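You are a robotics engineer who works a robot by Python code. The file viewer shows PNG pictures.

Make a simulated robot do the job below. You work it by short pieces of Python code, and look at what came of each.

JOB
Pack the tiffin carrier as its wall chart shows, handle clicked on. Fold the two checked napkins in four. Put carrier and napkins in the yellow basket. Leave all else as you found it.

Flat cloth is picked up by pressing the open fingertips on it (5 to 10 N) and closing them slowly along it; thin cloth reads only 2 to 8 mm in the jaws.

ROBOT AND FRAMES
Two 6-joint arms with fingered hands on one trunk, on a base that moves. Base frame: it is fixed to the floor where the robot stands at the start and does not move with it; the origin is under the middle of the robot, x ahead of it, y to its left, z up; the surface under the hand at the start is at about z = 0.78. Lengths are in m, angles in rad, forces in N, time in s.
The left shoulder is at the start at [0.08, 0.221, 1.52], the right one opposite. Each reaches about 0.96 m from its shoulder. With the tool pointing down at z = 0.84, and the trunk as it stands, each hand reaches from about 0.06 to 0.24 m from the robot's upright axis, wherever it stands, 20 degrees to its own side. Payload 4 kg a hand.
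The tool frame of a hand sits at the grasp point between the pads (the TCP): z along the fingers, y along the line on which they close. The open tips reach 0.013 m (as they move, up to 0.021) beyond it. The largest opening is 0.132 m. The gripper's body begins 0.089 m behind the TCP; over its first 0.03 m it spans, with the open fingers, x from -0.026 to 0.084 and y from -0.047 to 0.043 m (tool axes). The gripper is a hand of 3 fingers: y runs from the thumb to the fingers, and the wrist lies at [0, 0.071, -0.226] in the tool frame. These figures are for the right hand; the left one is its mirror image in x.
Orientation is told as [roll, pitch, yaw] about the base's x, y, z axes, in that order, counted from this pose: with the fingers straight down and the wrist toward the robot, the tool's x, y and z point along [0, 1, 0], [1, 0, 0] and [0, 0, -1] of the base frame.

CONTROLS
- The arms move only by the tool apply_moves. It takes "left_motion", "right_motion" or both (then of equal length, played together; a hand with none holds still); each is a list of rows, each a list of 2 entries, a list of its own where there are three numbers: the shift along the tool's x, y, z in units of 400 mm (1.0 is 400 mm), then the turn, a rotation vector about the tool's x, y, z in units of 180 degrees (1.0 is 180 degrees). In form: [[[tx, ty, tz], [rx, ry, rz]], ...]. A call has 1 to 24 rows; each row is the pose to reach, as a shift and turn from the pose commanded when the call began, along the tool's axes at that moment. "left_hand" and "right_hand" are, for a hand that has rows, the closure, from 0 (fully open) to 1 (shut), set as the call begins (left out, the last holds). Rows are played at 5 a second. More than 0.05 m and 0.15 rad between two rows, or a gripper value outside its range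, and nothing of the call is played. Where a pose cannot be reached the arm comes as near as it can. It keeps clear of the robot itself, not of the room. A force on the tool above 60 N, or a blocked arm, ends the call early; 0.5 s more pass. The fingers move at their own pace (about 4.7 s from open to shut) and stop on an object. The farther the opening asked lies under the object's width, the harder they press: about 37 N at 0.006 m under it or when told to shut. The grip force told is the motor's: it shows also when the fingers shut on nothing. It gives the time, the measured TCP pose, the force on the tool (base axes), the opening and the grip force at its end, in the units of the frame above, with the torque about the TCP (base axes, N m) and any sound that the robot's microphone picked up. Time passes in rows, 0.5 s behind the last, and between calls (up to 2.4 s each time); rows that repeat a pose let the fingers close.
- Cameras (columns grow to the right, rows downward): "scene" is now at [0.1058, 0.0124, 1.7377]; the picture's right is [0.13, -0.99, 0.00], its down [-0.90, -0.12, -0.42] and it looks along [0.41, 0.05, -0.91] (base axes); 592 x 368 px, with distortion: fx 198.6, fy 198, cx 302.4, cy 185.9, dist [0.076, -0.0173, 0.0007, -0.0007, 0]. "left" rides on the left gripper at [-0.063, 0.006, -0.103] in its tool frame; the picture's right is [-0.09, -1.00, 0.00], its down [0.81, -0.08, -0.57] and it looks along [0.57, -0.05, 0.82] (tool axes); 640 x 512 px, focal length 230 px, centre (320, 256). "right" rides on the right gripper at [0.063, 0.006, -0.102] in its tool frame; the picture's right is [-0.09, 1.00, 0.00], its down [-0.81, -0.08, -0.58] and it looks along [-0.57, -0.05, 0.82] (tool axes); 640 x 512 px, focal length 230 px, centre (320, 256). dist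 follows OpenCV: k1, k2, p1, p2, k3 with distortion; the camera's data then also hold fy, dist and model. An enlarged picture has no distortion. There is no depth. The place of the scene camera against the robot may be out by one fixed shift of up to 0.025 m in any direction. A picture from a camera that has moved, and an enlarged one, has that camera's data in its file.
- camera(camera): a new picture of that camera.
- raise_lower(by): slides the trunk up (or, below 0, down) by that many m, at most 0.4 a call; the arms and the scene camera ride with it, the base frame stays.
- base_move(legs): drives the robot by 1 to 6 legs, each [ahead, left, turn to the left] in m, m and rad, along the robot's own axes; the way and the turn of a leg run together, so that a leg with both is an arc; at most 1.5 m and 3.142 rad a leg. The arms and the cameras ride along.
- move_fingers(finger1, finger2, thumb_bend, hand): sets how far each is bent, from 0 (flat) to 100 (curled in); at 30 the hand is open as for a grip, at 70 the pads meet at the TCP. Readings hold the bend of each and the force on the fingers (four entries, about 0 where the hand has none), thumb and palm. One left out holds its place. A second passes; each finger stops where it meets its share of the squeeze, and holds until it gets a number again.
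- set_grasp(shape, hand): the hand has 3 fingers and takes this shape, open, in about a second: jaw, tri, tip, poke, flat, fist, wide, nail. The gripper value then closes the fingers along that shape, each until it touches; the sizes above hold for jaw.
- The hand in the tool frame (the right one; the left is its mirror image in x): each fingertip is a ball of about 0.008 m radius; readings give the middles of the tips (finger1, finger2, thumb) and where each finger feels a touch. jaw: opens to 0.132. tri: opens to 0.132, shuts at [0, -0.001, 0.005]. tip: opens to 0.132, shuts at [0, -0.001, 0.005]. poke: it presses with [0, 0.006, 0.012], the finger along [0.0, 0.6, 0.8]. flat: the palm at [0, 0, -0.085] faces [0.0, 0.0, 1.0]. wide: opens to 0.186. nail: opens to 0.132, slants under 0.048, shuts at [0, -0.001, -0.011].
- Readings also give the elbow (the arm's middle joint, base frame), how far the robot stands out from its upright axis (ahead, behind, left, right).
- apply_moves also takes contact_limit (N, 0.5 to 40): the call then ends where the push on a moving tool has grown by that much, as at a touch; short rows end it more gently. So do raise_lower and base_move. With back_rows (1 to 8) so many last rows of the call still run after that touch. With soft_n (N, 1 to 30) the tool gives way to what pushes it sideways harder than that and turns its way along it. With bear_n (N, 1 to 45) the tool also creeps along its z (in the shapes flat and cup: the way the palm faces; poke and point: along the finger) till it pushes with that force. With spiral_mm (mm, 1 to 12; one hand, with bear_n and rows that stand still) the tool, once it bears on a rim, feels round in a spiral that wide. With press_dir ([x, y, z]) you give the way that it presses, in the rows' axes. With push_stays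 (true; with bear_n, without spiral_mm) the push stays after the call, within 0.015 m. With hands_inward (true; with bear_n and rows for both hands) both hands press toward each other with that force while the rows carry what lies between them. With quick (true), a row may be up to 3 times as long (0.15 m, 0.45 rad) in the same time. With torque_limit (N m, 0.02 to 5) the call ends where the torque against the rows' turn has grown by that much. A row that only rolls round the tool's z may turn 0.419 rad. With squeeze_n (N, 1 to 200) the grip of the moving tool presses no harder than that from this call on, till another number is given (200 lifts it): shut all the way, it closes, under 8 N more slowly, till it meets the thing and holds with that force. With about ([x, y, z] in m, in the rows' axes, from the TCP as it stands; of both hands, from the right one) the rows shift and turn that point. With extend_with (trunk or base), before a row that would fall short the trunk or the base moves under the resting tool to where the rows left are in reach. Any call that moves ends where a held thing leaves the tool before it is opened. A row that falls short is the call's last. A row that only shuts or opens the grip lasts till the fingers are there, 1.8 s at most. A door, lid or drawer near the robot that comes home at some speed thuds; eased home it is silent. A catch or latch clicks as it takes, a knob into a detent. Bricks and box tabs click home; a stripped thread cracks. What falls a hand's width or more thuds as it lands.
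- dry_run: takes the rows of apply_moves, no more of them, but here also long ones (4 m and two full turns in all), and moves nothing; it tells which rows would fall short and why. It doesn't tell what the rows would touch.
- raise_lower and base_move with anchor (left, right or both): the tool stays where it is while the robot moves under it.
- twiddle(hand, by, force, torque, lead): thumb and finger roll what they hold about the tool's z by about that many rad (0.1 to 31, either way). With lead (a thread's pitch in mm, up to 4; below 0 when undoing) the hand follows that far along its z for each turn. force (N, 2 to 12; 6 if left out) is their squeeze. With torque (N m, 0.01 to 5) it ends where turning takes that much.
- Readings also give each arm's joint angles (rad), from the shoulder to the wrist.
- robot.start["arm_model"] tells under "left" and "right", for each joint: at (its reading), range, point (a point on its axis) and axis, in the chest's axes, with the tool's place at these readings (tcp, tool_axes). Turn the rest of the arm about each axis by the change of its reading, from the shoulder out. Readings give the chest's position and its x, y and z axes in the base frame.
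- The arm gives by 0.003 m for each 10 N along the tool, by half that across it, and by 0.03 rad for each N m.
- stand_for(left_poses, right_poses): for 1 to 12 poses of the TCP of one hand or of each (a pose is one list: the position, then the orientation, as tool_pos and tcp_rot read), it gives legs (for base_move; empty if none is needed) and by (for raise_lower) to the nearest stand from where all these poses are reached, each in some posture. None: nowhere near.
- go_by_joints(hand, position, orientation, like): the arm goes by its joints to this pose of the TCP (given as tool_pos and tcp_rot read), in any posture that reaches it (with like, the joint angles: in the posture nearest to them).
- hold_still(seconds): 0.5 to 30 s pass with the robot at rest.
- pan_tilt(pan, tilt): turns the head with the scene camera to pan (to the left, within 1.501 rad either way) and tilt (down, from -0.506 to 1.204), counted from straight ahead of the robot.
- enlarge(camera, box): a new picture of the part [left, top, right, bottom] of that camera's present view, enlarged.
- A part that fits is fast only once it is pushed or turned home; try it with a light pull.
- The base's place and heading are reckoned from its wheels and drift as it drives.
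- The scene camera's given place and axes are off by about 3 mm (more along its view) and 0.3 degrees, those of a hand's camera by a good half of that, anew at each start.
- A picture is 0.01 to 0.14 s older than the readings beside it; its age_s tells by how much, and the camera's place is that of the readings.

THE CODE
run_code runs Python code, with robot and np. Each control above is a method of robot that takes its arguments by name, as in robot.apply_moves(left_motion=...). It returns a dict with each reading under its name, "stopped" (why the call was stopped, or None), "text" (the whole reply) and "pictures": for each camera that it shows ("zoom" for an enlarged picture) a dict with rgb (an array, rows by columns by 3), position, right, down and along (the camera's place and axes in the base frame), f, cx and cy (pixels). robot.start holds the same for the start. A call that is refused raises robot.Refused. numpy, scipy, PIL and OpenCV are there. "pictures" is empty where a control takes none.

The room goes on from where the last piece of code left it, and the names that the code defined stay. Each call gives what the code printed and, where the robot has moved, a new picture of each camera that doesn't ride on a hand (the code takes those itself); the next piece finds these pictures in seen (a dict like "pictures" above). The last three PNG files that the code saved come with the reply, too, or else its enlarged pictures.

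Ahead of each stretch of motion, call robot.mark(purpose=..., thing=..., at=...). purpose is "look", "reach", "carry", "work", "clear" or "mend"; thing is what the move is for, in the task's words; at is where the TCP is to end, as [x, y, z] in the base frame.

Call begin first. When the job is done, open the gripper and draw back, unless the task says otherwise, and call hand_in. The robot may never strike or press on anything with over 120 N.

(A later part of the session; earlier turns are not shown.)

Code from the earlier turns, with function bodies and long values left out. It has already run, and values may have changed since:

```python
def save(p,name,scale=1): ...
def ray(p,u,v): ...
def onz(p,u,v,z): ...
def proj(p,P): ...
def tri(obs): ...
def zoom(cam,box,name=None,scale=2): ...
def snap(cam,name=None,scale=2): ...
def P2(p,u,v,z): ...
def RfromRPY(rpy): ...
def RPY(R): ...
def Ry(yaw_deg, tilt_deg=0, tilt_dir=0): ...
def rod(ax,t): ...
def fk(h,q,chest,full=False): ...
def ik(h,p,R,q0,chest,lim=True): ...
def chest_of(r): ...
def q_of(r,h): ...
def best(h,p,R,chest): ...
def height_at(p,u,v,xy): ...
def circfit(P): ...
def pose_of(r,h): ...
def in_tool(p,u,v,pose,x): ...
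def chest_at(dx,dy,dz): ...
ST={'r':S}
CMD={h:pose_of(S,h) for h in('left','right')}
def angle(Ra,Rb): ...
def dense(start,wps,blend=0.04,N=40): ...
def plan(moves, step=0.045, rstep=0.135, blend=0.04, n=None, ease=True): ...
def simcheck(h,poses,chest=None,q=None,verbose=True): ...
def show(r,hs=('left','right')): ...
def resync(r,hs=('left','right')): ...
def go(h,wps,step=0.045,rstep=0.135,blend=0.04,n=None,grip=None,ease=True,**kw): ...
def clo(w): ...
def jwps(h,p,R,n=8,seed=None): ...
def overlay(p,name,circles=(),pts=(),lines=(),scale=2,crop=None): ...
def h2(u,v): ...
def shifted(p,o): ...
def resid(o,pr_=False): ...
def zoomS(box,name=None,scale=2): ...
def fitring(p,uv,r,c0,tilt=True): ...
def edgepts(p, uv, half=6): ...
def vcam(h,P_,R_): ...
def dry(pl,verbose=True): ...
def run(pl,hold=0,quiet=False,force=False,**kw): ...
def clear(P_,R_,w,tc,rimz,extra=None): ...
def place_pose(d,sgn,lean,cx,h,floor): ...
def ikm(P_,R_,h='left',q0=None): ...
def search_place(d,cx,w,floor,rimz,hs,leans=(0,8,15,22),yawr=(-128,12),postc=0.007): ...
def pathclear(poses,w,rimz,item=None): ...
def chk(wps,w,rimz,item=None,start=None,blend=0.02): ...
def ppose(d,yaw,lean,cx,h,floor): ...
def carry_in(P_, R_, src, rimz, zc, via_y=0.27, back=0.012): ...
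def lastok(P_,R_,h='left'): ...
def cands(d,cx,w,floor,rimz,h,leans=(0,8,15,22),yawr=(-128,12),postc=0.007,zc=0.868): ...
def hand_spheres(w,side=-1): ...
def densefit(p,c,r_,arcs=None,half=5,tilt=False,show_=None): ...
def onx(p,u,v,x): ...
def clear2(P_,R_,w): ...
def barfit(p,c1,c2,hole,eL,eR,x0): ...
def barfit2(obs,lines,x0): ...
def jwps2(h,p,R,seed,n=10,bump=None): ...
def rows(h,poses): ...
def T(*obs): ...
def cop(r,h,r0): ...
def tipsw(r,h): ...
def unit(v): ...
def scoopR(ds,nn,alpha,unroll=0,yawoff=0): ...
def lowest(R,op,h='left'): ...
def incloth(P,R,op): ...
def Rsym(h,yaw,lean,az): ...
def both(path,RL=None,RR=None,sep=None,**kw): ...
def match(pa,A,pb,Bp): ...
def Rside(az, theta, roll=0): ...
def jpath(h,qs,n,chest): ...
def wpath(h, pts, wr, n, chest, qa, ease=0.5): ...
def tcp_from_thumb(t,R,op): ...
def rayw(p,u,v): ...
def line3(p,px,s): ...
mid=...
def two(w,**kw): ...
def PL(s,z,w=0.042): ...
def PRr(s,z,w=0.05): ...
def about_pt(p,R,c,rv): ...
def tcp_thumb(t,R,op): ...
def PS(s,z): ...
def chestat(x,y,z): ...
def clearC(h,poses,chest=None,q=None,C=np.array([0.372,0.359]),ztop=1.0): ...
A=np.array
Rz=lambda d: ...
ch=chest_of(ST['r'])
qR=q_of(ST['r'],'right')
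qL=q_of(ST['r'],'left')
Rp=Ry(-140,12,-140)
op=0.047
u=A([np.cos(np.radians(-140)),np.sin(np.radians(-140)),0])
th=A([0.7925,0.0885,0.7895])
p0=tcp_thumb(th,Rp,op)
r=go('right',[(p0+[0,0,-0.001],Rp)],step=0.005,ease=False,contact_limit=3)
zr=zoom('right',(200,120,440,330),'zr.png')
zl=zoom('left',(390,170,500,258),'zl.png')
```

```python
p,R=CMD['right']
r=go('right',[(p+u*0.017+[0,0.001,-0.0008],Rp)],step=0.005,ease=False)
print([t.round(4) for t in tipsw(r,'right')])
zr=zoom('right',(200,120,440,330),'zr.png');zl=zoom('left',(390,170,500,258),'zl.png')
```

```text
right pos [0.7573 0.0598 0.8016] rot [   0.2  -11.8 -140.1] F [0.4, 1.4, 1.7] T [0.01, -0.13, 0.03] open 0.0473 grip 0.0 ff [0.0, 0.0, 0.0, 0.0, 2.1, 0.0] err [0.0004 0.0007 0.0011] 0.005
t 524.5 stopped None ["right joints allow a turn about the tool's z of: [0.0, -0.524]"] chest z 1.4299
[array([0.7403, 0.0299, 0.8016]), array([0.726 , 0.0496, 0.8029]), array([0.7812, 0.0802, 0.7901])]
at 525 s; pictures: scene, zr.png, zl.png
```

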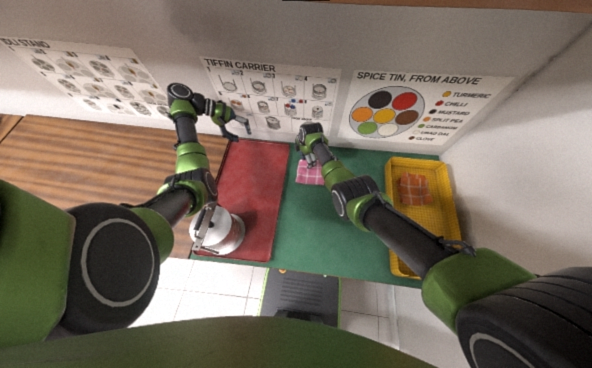

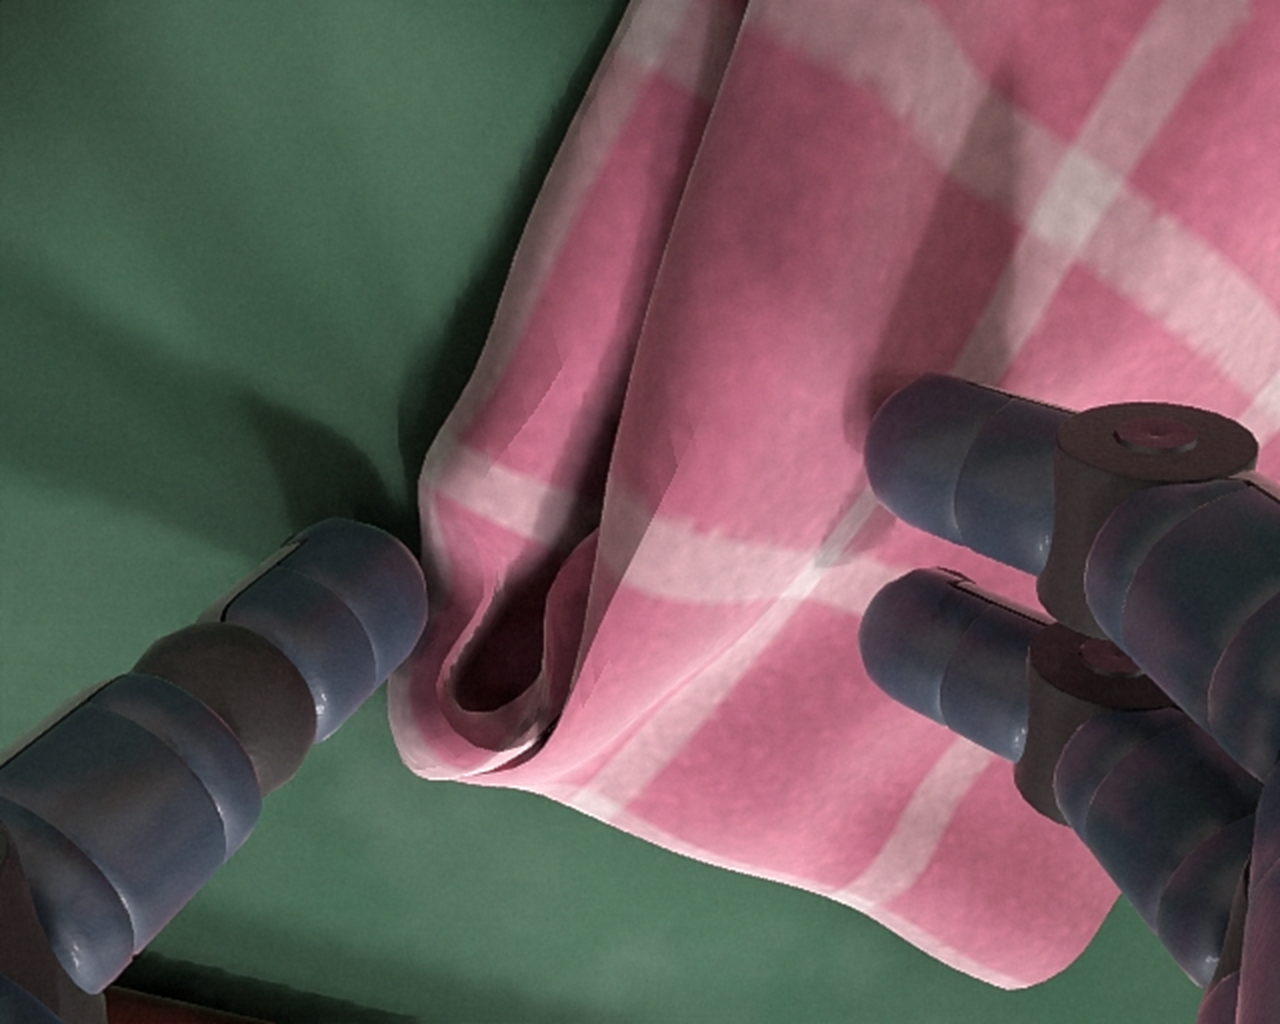

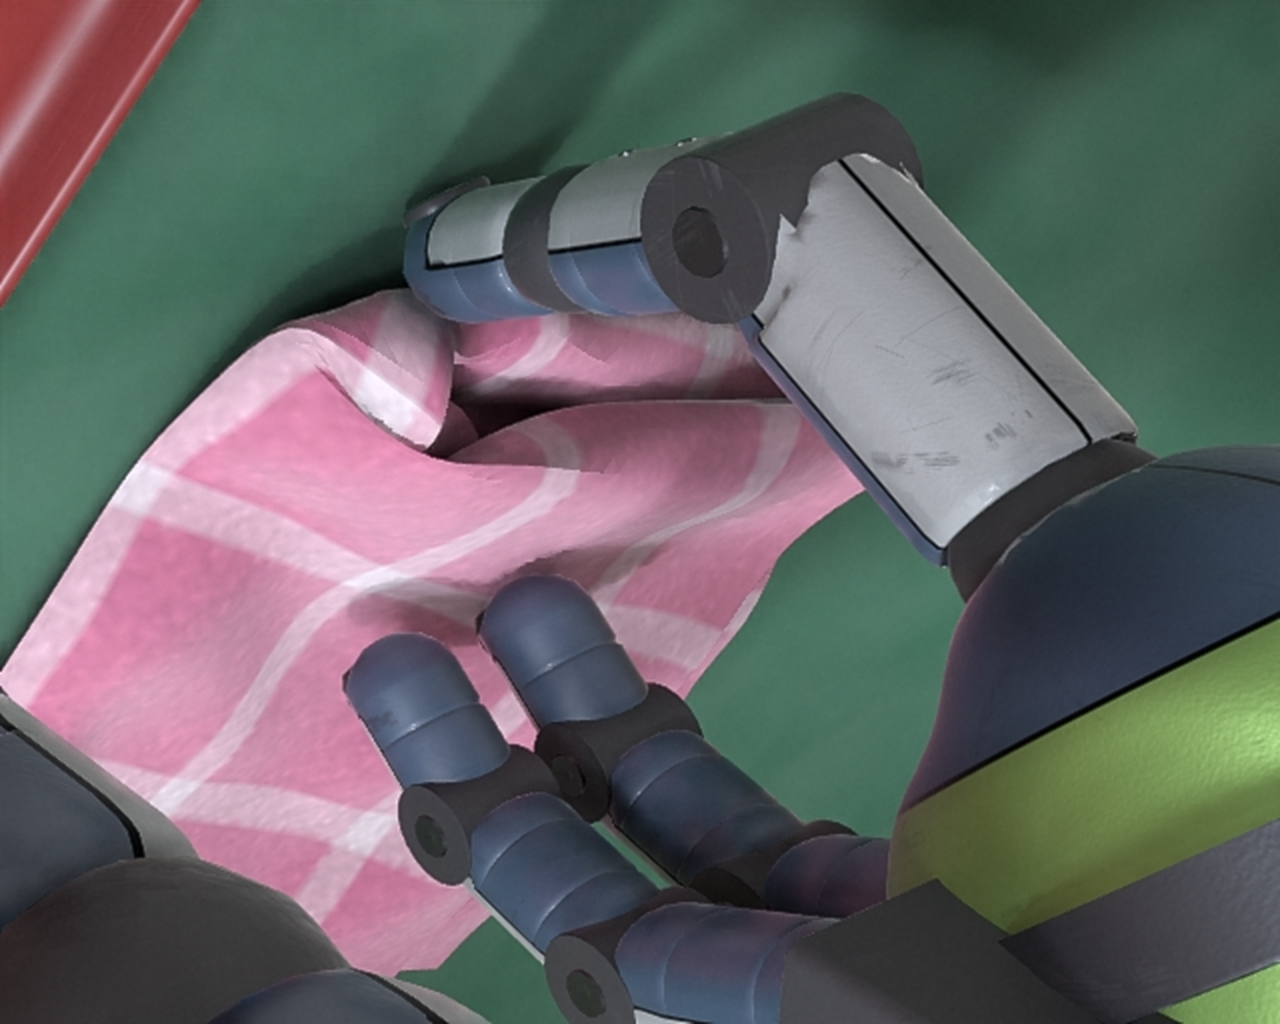

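```python
t0=A([0.7805,0.0795,0.7893]);Rq=Ry(-140,10,-140)
rowsL=[]
for t in np.linspace(0,1,7)[1:]:
    o=0.047-0.033*t;Rk=mid(Rp,Rq,t)
    rowsL.append((tcp_thumb(t0+u*0.026*t,Rk,o),Rk))
r=run({'right':rowsL},right_hand=clo(0.014),squeeze_n=20)
print([t.round(4) for t in tipsw(r,'right')])
zr=zoom('right',(200,120,440,330),'zr.png');zl=zoom('left',(390,170,500,258),'zl.png')
```

```text
right pos [0.7483 0.0534 0.7969] rot [   0.1  -10.2 -140. ] F [-0.2, -0.4, 1.2] T [0.05, -0.01, 0.02] open 0.0109 grip 2.1 ff [0.1, 0.0, 0.0, 0.1, 0.1, 0.1] err [-0.0011 -0.      0.0009] 0.004
t 526.3 stopped None ["right joints allow a turn about the tool's z of: [0.0, -0.698]"] chest z 1.4298
[array([0.7487, 0.0387, 0.7943]), array([0.7325, 0.0559, 0.7957]), array([0.7548, 0.0591, 0.7938])]
at 527 s; pictures: scene, zr.png, zl.png
```

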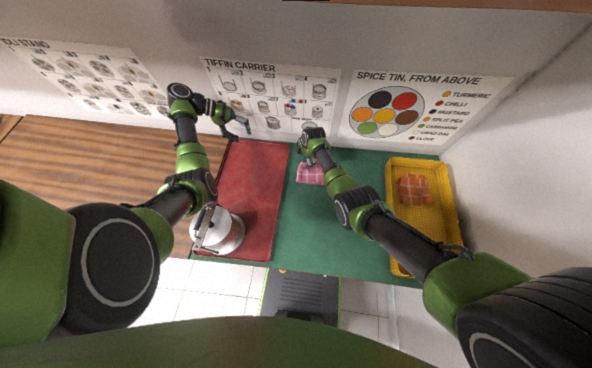

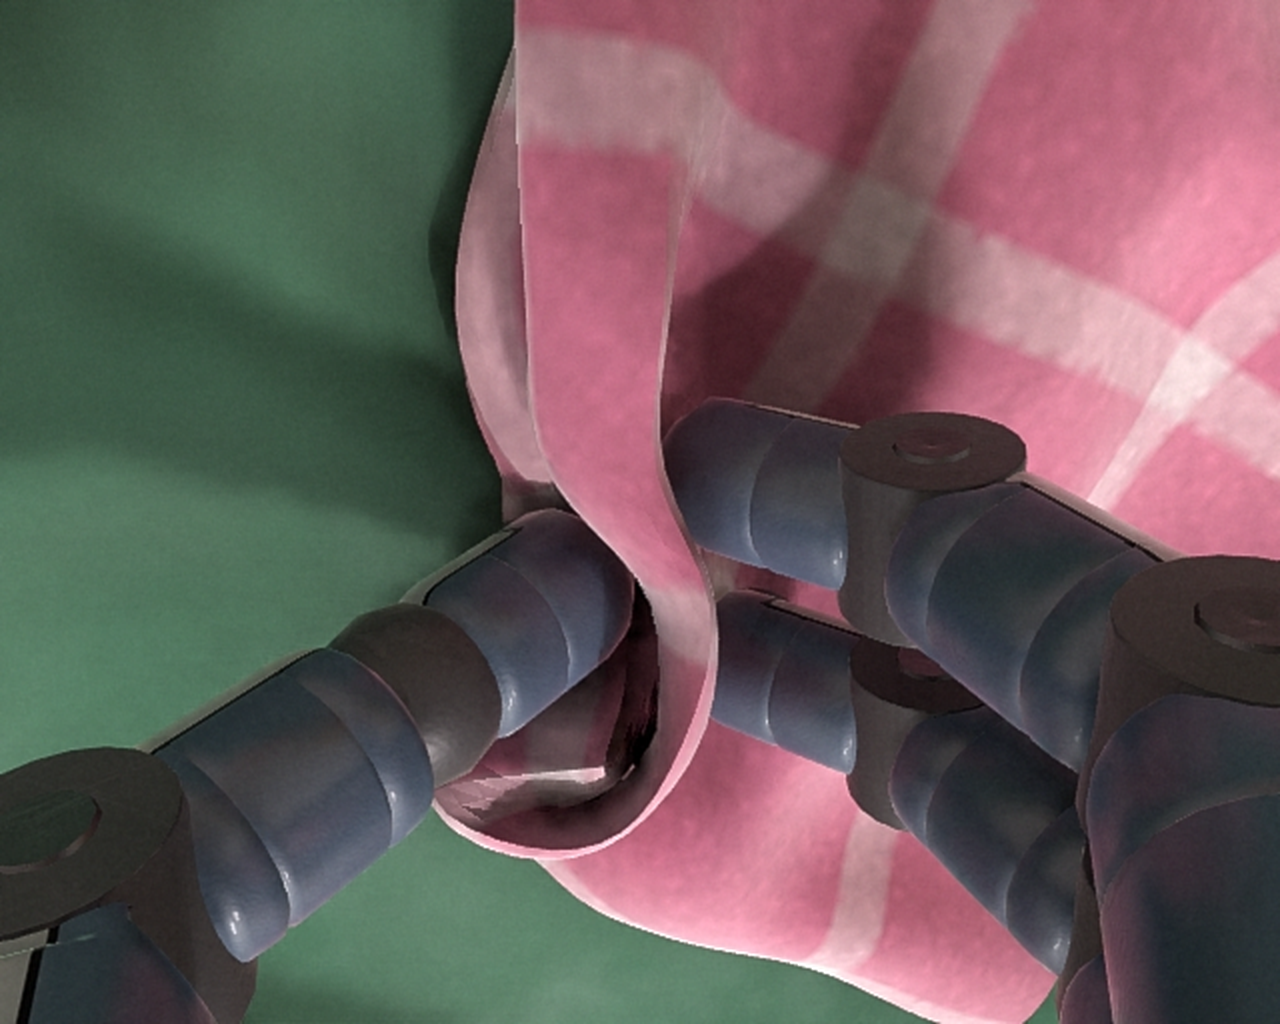

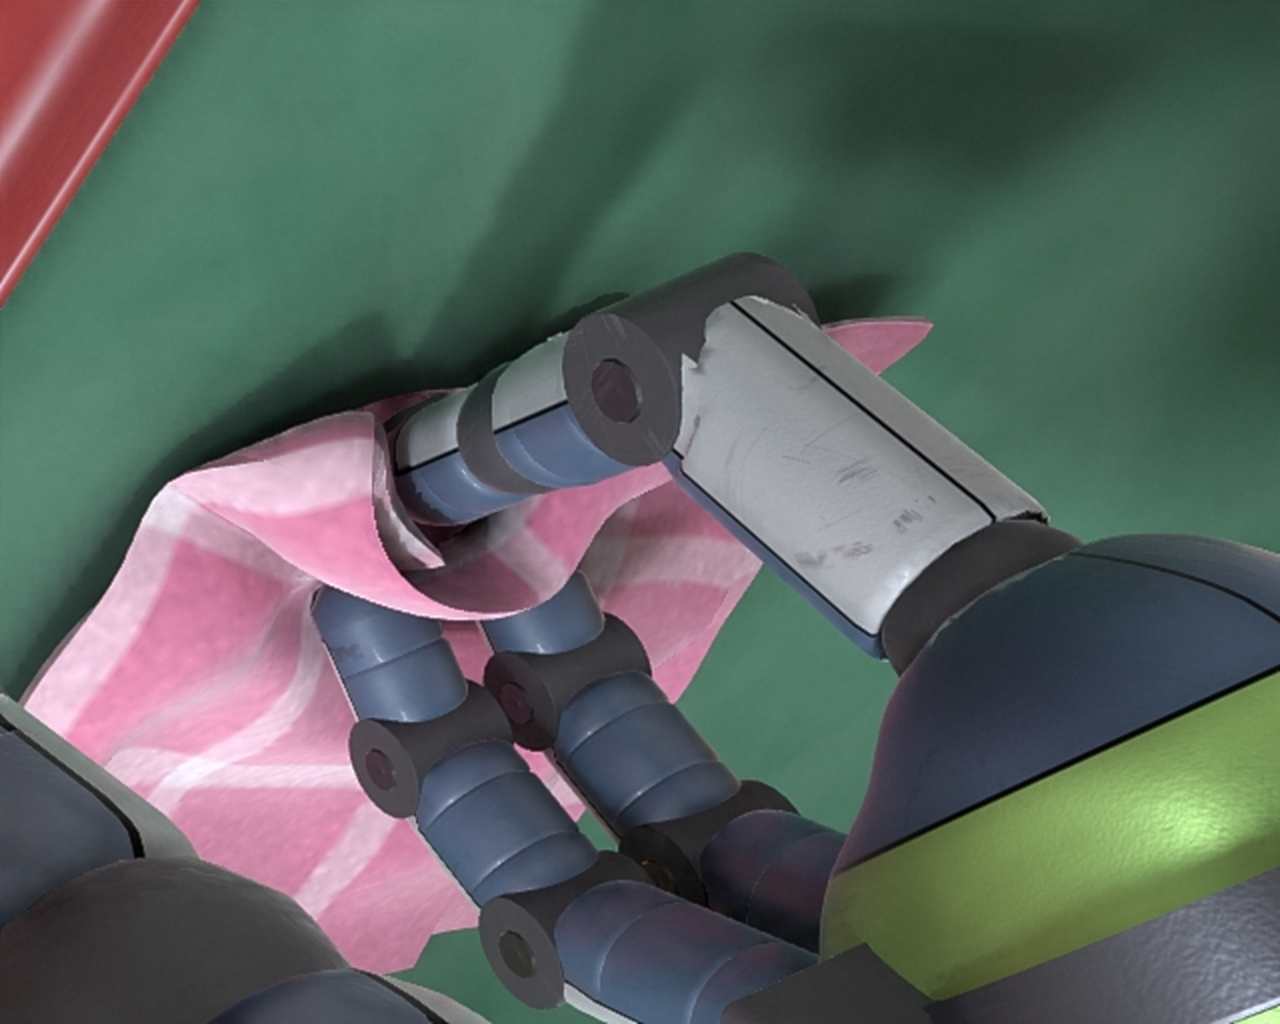

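```python
p,R=CMD['right']
r=run({'right':[(p,R)]*2},right_hand=1.0,squeeze_n=20,quiet=True)
robot.mark(purpose='carry',thing='pink napkin',at=list((p+[0,0,0.032]).round(3)))
r=go('right',[(p+A([0.002,0.002,0.032]),R)],step=0.01)
zr=zoom('right',(180,100,440,340),'zr.png');zl=zoom('left',(390,170,510,266),'zl.png')
```

```text
right pos [0.7504 0.0548 0.828 ] rot [   0.1  -10.1 -140. ] F [-0.5, 0.2, -0.4] T [-0.02, -0.05, 0.03] open 0.0091 grip 19.6 ff [0.0, 0.0, 0.0, 0.0, 0.0, 0.0] err [-0.001  -0.0006 -0.    ] 0.003
t 528.7 stopped None ["right joints allow a turn about the tool's z of: [0.0, -0.873]"] chest z 1.4298
at 529 s; pictures: scene, zr.png, zl.png
```

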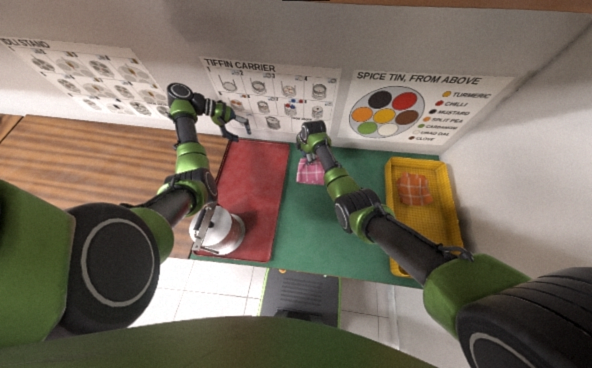

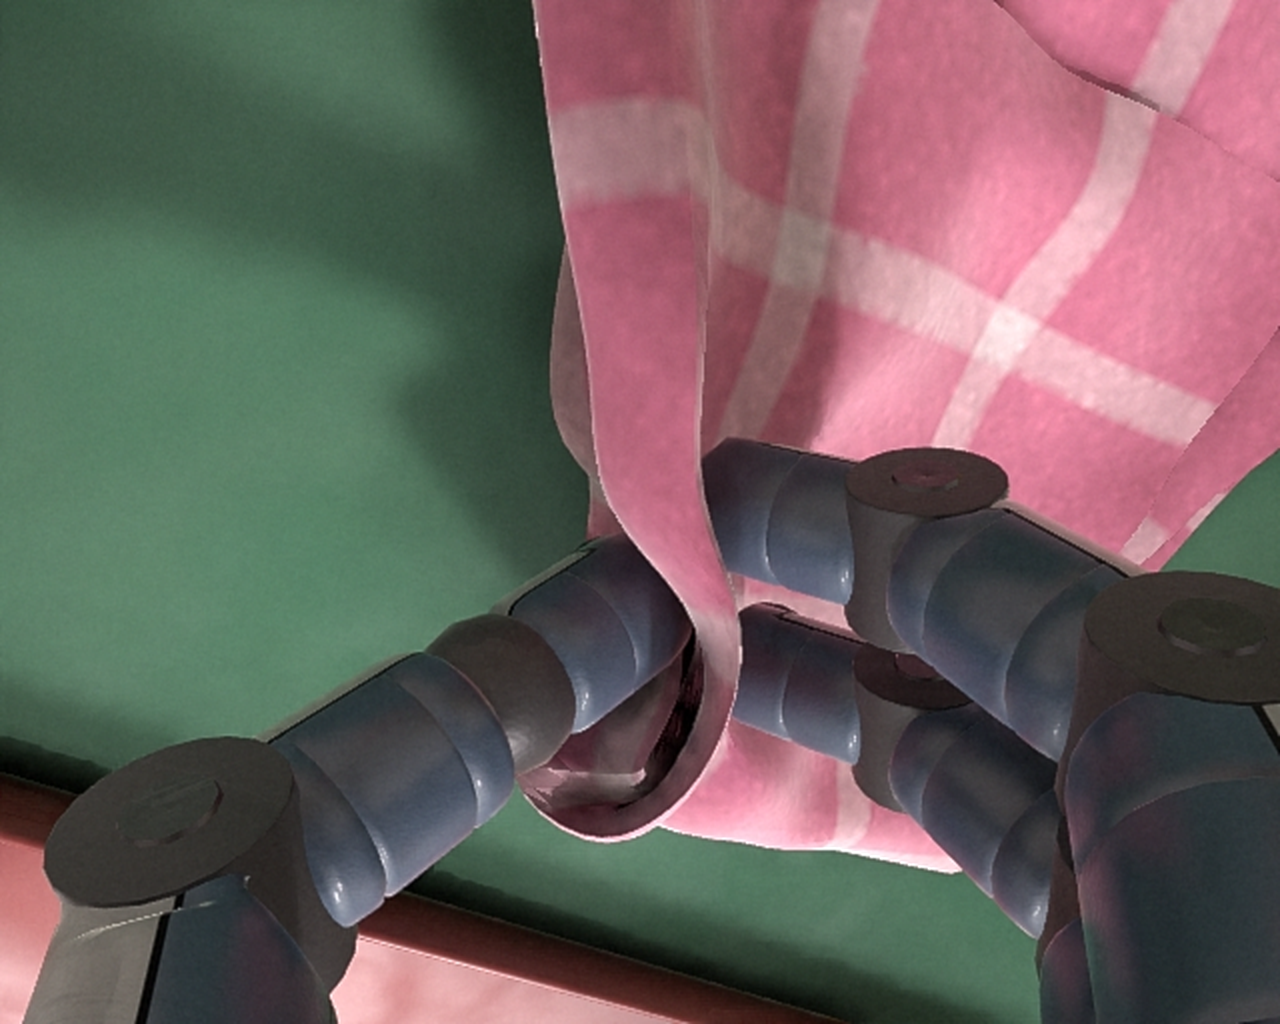

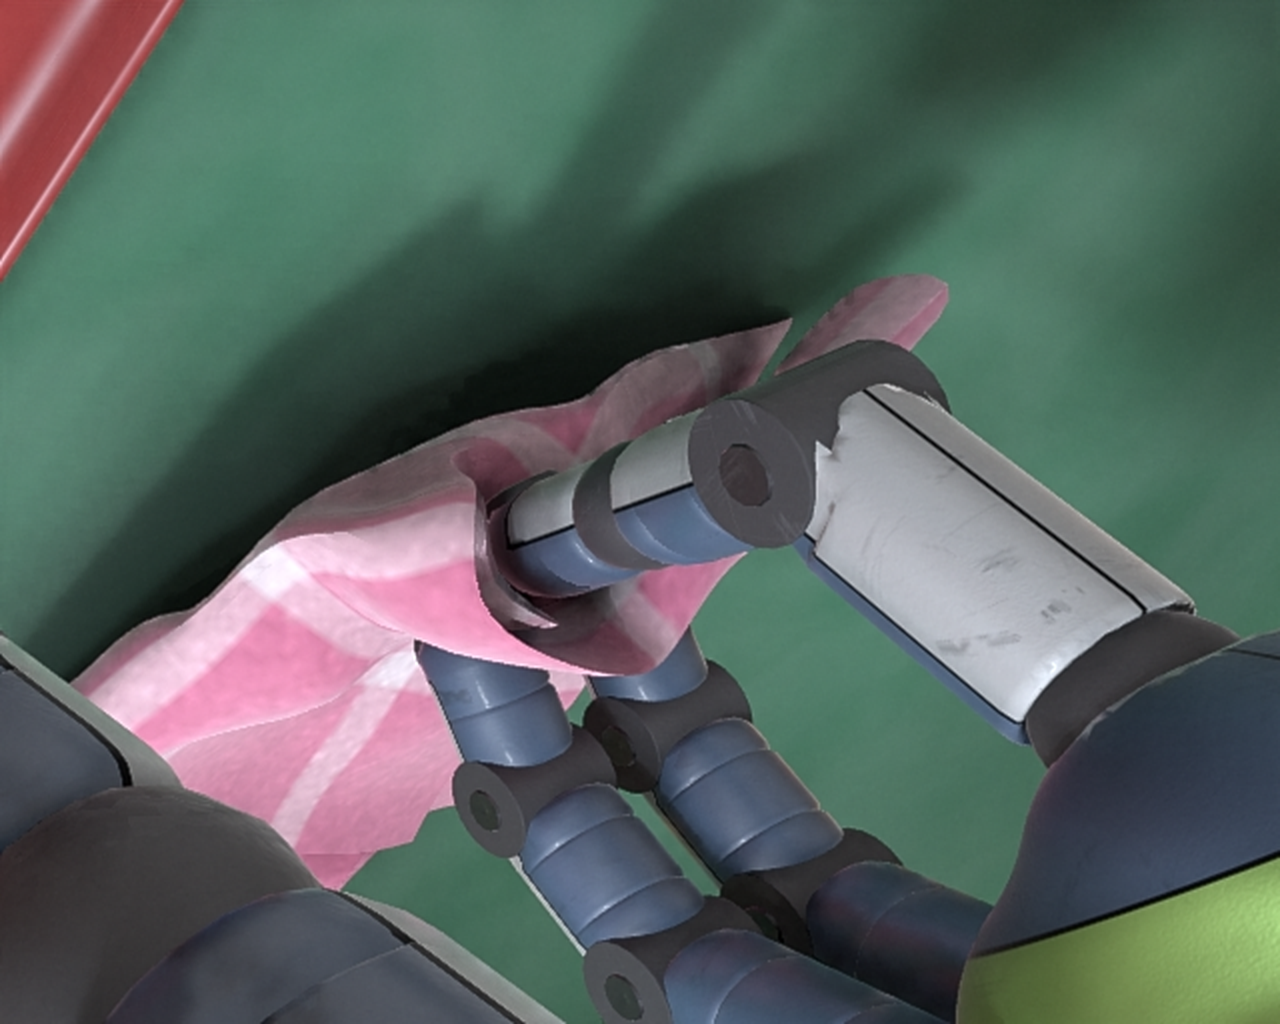

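```python
p,R=CMD['right']
pl=plan({'right':[(p+u*0.03+[0,0,0.06],Ry(-135,12,-135)),(A((0.70,0.0,0.965)),Ry(-110,25,-90))]},step=0.022,blend=0.03)
simcheck('right',pl['right'])
robot.mark(purpose='carry',thing='pink napkin',at=[0.70,0.0,0.965])
r=run(pl)
pL=snap('left','l.png');pR=snap('right','r.png');zs=zoomS((280,115,370,195),'zs.png')
qR=q_of(ST['r'],'right')
for bx,by in [(0.0,0.0),(-0.06,0.0),(-0.06,0.05),(-0.12,0.05),(-0.12,0.0)]:
    c=chestat(bx,by,1.585);print(bx,by)
    for nm,pp,RR in [('pick',(0.372,0.359,0.988),Ry(-90)),('lift',(0.372,0.359,1.085),Ry(-90)),('mid',(0.46,0.0,1.085),Ry(-120)),('over180',(0.40,-0.44,1.085),Ry(-180)),('down180',(0.40,-0.44,0.985),Ry(-180)),('over150',(0.40,-0.44,1.085),Ry(-150))]:
        q,e,m=ik('right',A(pp),RR,qR,c);print('   ',nm,'%.3f %.2f'%(e,m),q.round(2),'elbow',fk('right',q,c,True)[2][2].round(2))
```

```text
right rows 9 err 0.0001 margin 0.18 jump 0.10 q [-0.49  0.44  1.51  0.09 -1.64  2.38] worst [0.75 0.05 0.84] [-0.44  0.55  0.96  0.16 -1.02  2.82]
right pos [ 0.6989 -0.0007  0.9656] rot [   9.1  -23.4 -111.9] F [-1.2, 0.0, 0.4] T [0.07, -0.16, 0.05] open 0.0091 grip 19.6 ff [0.0, 0.0, 0.0, 0.0, 0.0, 0.1] err [-0.0011 -0.0007  0.0006] 0.001
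t 531.2 stopped None ["right joints allow a turn about the tool's z of: [0.698, -0.698]"] chest z 1.4298
0.0 0.0
    pick 0.000 0.61 [-1.05  0.67  0.71  0.46 -0.81  2.39] elbow [0.21 0.   1.31]
    lift 0.000 0.45 [-1.05  0.61  1.09  0.37 -1.11  2.55] elbow [ 0.2  -0.01  1.3 ]
    mid 0.000 0.43 [-0.43  0.04  1.92  0.39 -1.38  2.57] elbow [ 0.13 -0.2   1.21]
    over180 0.000 0.49 [ 0.71 -0.09  2.07  0.43 -1.43  2.49] elbow [ 0.08 -0.23  1.21]
    down180 0.000 0.64 [ 0.71 -0.13  1.82  0.47 -1.17  2.36] elbow [ 0.07 -0.22  1.21]
    over150 0.000 0.30 [ 0.77 -0.01  1.99  0.67 -1.71  2.04] elbow [ 0.1  -0.25  1.21]
-0.06 0.0
    pick 0.006 0.26 [-0.96  0.89  0.29  0.62 -0.68  2.15] elbow [0.2  0.04 1.38]
    lift 0.000 0.58 [-0.96  0.73  0.88  0.44 -1.06  2.43] elbow [0.18 0.01 1.33]
    mid 0.000 0.49 [-0.38  0.18  1.75  0.42 -1.37  2.51] elbow [ 0.12 -0.18  1.22]
    over180 0.000 0.42 [ 0.61  0.04  1.94  0.38 -1.38  2.58] elbow [ 0.06 -0.25  1.21]
    down180 0.000 0.54 [ 0.61 -0.    1.69  0.42 -1.12  2.46] elbow [ 0.05 -0.24  1.21]
    over150 0.000 0.37 [ 0.66  0.11  1.85  0.64 -1.64  2.1 ] elbow [ 0.08 -0.27  1.22]
-0.06 0.05
    pick 0.000 0.74 [-0.91  0.63  0.79  0.53 -0.9   2.26] elbow [0.17 0.03 1.3 ]
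    lift 0.000 0.57 [-0.91  0.59  1.14  0.44 -1.18  2.43] elbow [0.16 0.02 1.29]
    mid 0.000 0.58 [-0.27  0.14  1.8   0.47 -1.43  2.42] elbow [ 0.1  -0.15  1.22]
    over180 0.000 0.52 [ 0.71  0.11  1.84  0.43 -1.41  2.49] elbow [ 0.08 -0.22  1.22]
    down180 0.000 0.65 [ 0.71  0.08  1.59  0.47 -1.15  2.35] elbow [ 0.07 -0.22  1.21]
    over150 0.000 0.34 [ 0.75  0.19  1.74  0.66 -1.67  2.02] elbow [ 0.1  -0.25  1.22]
-0.12 0.05
    pick 0.003 0.23 [-0.84  0.9   0.26  0.69 -0.73  1.99] elbow [0.17 0.06 1.38]
    lift 0.000 0.70 [-0.84  0.73  0.89  0.5  -1.12  2.3 ] elbow [0.14 0.03 1.33]
    mid 0.000 0.61 [-0.23  0.29  1.6   0.49 -1.4   2.37] elbow [ 0.1  -0.14  1.24]
    over180 0.000 0.46 [ 0.62  0.24  1.68  0.39 -1.34  2.54] elbow [ 0.06 -0.25  1.23]
    down180 0.000 0.58 [ 0.62  0.21  1.43  0.44 -1.08  2.42] elbow [ 0.05 -0.24  1.23]
    over150 0.000 0.42 [ 0.67  0.31  1.58  0.64 -1.59  2.06] elbow [ 0.07 -0.27  1.24]
-0.12 0.0
    pick 0.046 0.00 [-0.89  1.04  0.03  0.66 -0.6   2.03] elbow [0.17 0.04 1.43]
    lift 0.000 0.44 [-0.89  0.94  0.48  0.53 -0.92  2.24] elbow [0.16 0.03 1.4 ]
    mid 0.000 0.56 [-0.33  0.33  1.54  0.45 -1.34  2.44] elbow [ 0.11 -0.17  1.24]
    over180 0.000 0.36 [ 0.53  0.17  1.78  0.34 -1.33  2.64] elbow [ 0.04 -0.27  1.22]
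    down180 0.000 0.47 [ 0.53  0.13  1.52  0.38 -1.06  2.53] elbow [ 0.03 -0.27  1.22]
    over150 0.000 0.44 [ 0.58  0.23  1.68  0.61 -1.56  2.14] elbow [ 0.06 -0.29  1.23]
at 532 s; pictures: scene, l.png, r.png, zs.png
```

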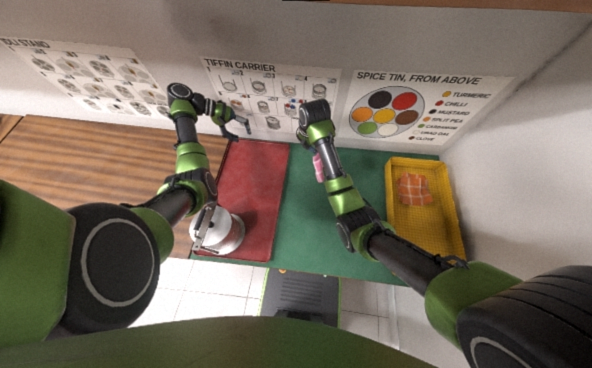

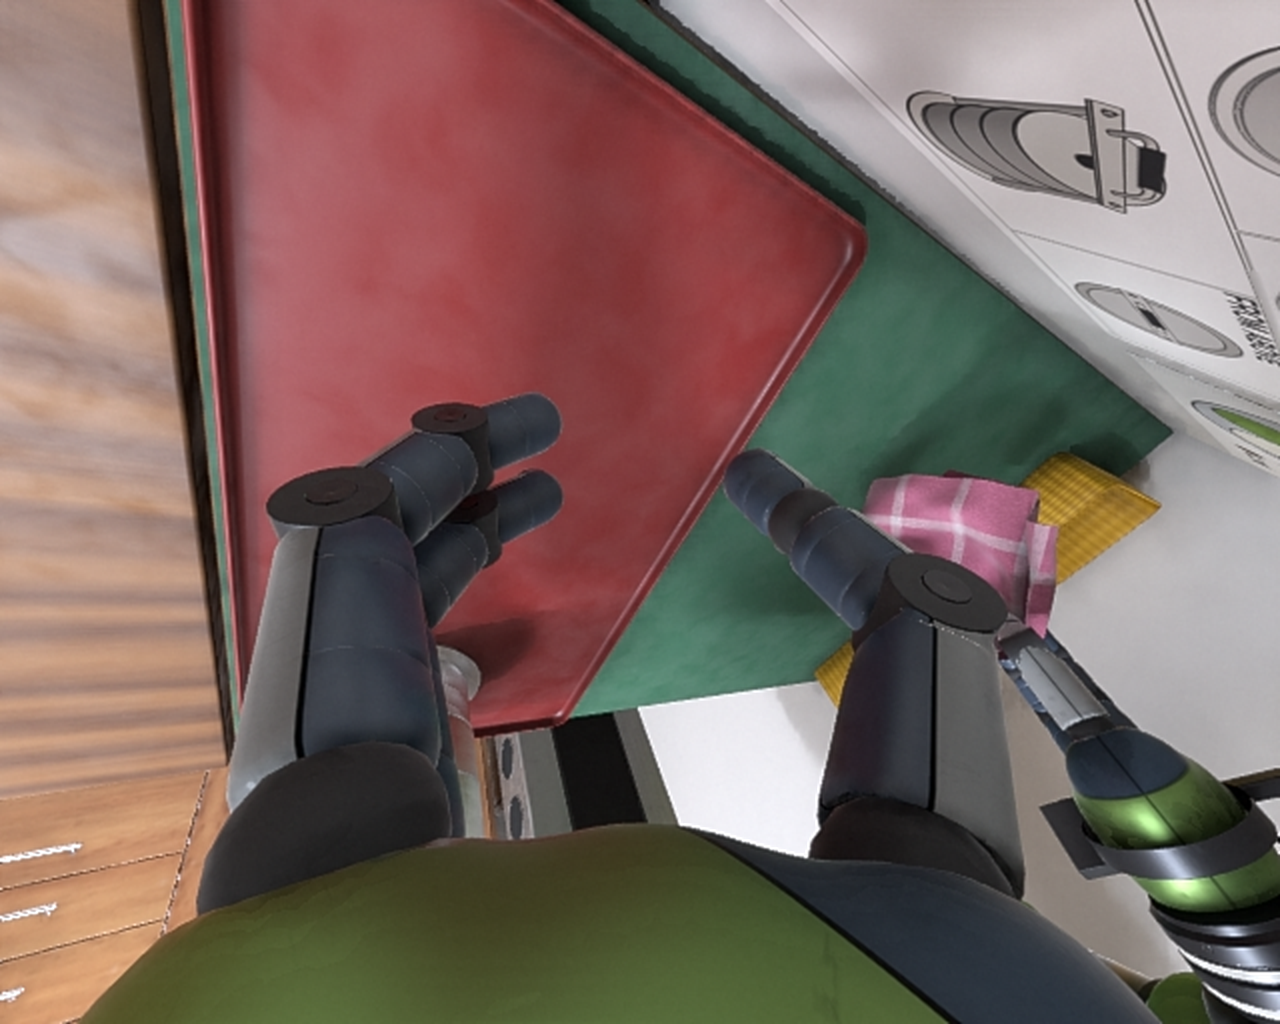

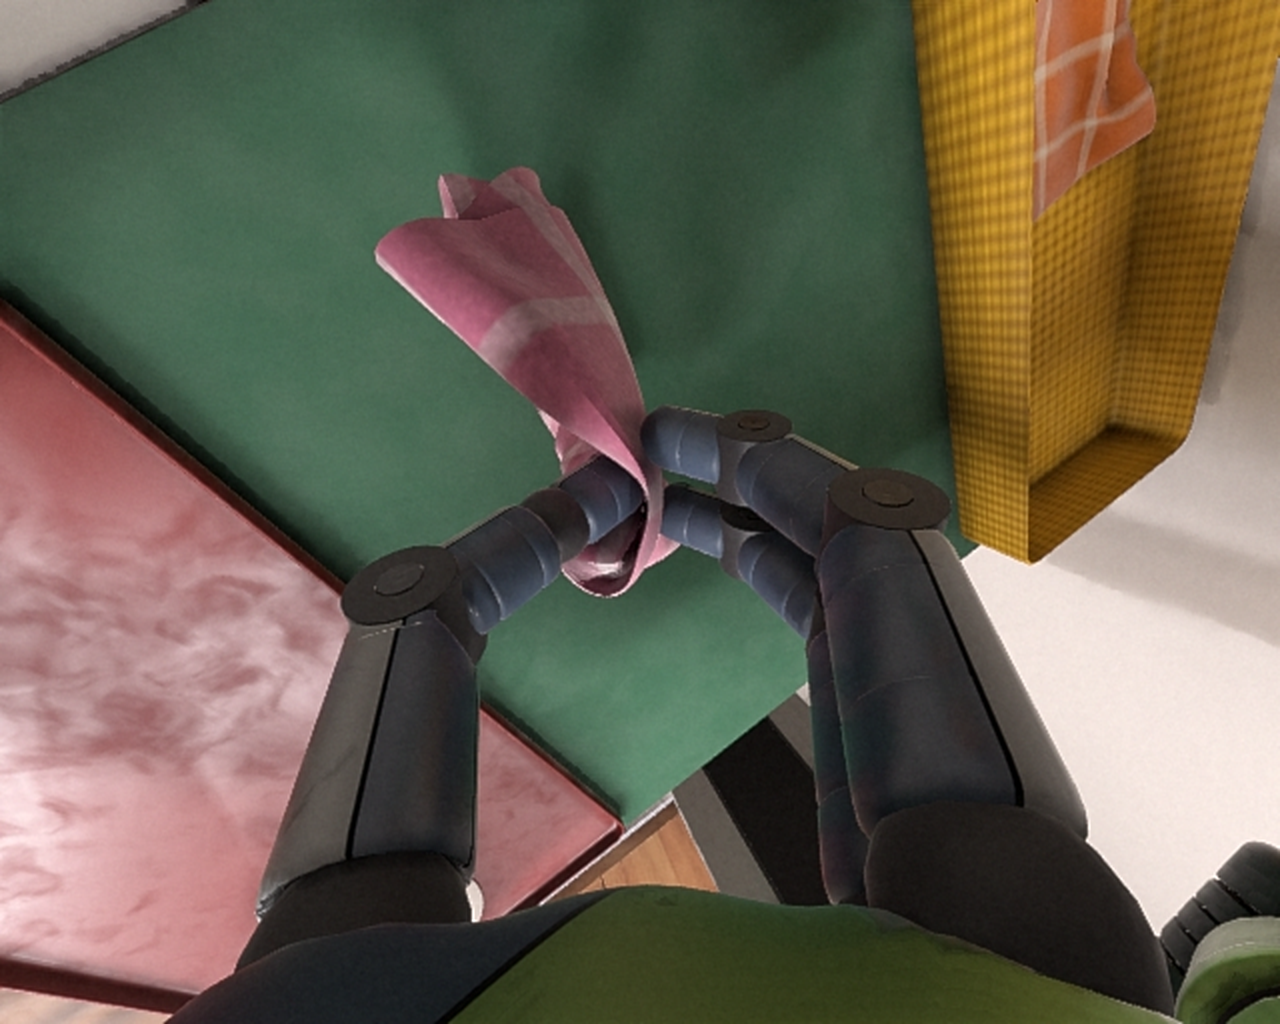

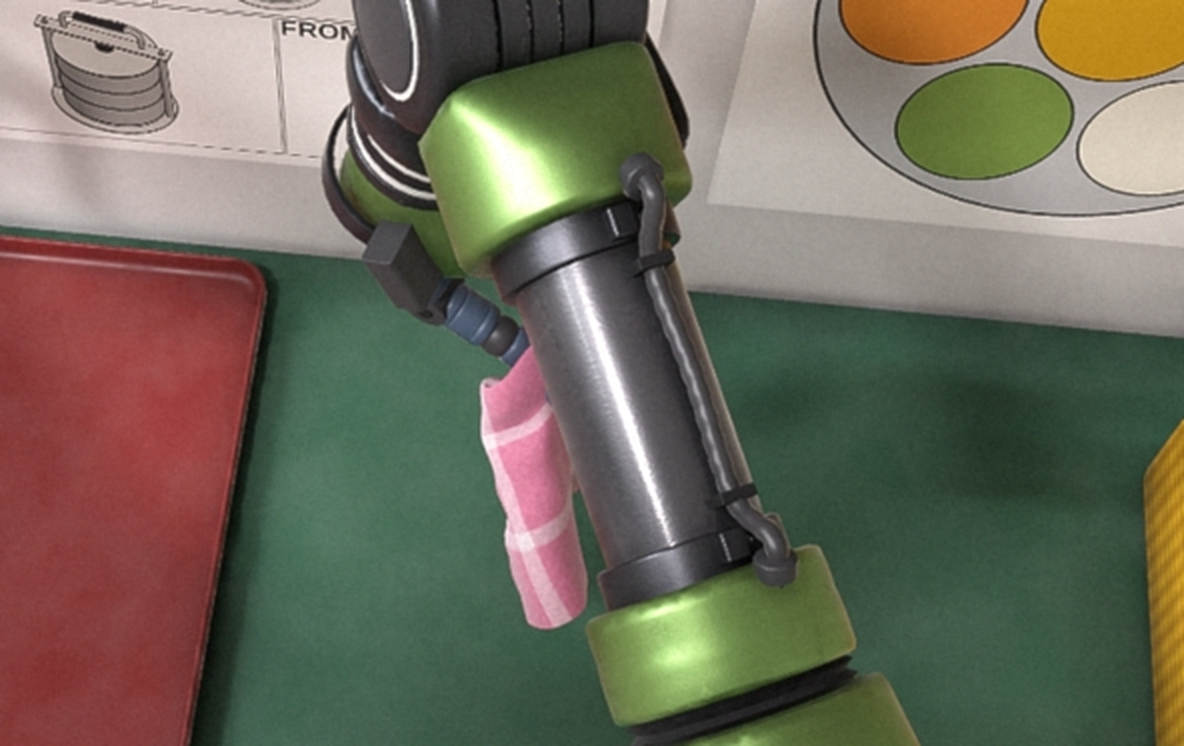

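```python
ch=chest_of(ST['r']);qL=q_of(ST['r'],'left');d=A([-0.165,0.015,0])
cl=[clearC('left',[(CMD['left'][0]+d*t,CMD['left'][1])],(ch[0]+d*t,ch[1]),qL) for t in (0,0.3,0.6,0.8,1)];print(cl)
assert min(cl)>0.095
robot.mark(purpose='carry',thing='pink napkin',at=[0.534,0.014,0.965])
r=robot.base_move(legs=[[-0.165,0.015,0]]);resync(r);show(r);print(r['robot x, y, heading'])
zl=zoom('left',(400,210,560,340),'zl.png');zr=zoom('right',(160,60,420,320),'zr.png');zs=zoomS((355,115,465,245),'zs.png')
```

```text
[np.float64(0.128), np.float64(0.116), np.float64(0.113), np.float64(0.113), np.float64(0.113)]
left pos [0.5962 0.3566 0.9498] rot [  7.5  20.6 111.5] F [0.2, 0.7, -0.3] T [-0.13, 0.02, 0.0] open 0.0442 grip 0.2 ff [0.1, 0.0, 0.0, 0.0, 0.1, 0.0] err [0. 0. 0.] 0.000
right pos [0.533  0.0158 0.9653] rot [   9.1  -23.3 -111.5] F [-0.9, -0.1, 0.3] T [0.08, -0.1, 0.07] open 0.0091 grip 20.1 ff [0.1, 0.0, 0.1, 0.1, 0.0, 0.0] err [0. 0. 0.] 0.000
t 533.8 stopped None [] chest z 1.4298
[-0.036, 0.0269, 0.001]
at 534 s; pictures: scene, zl.png, zr.png, zs.png
```

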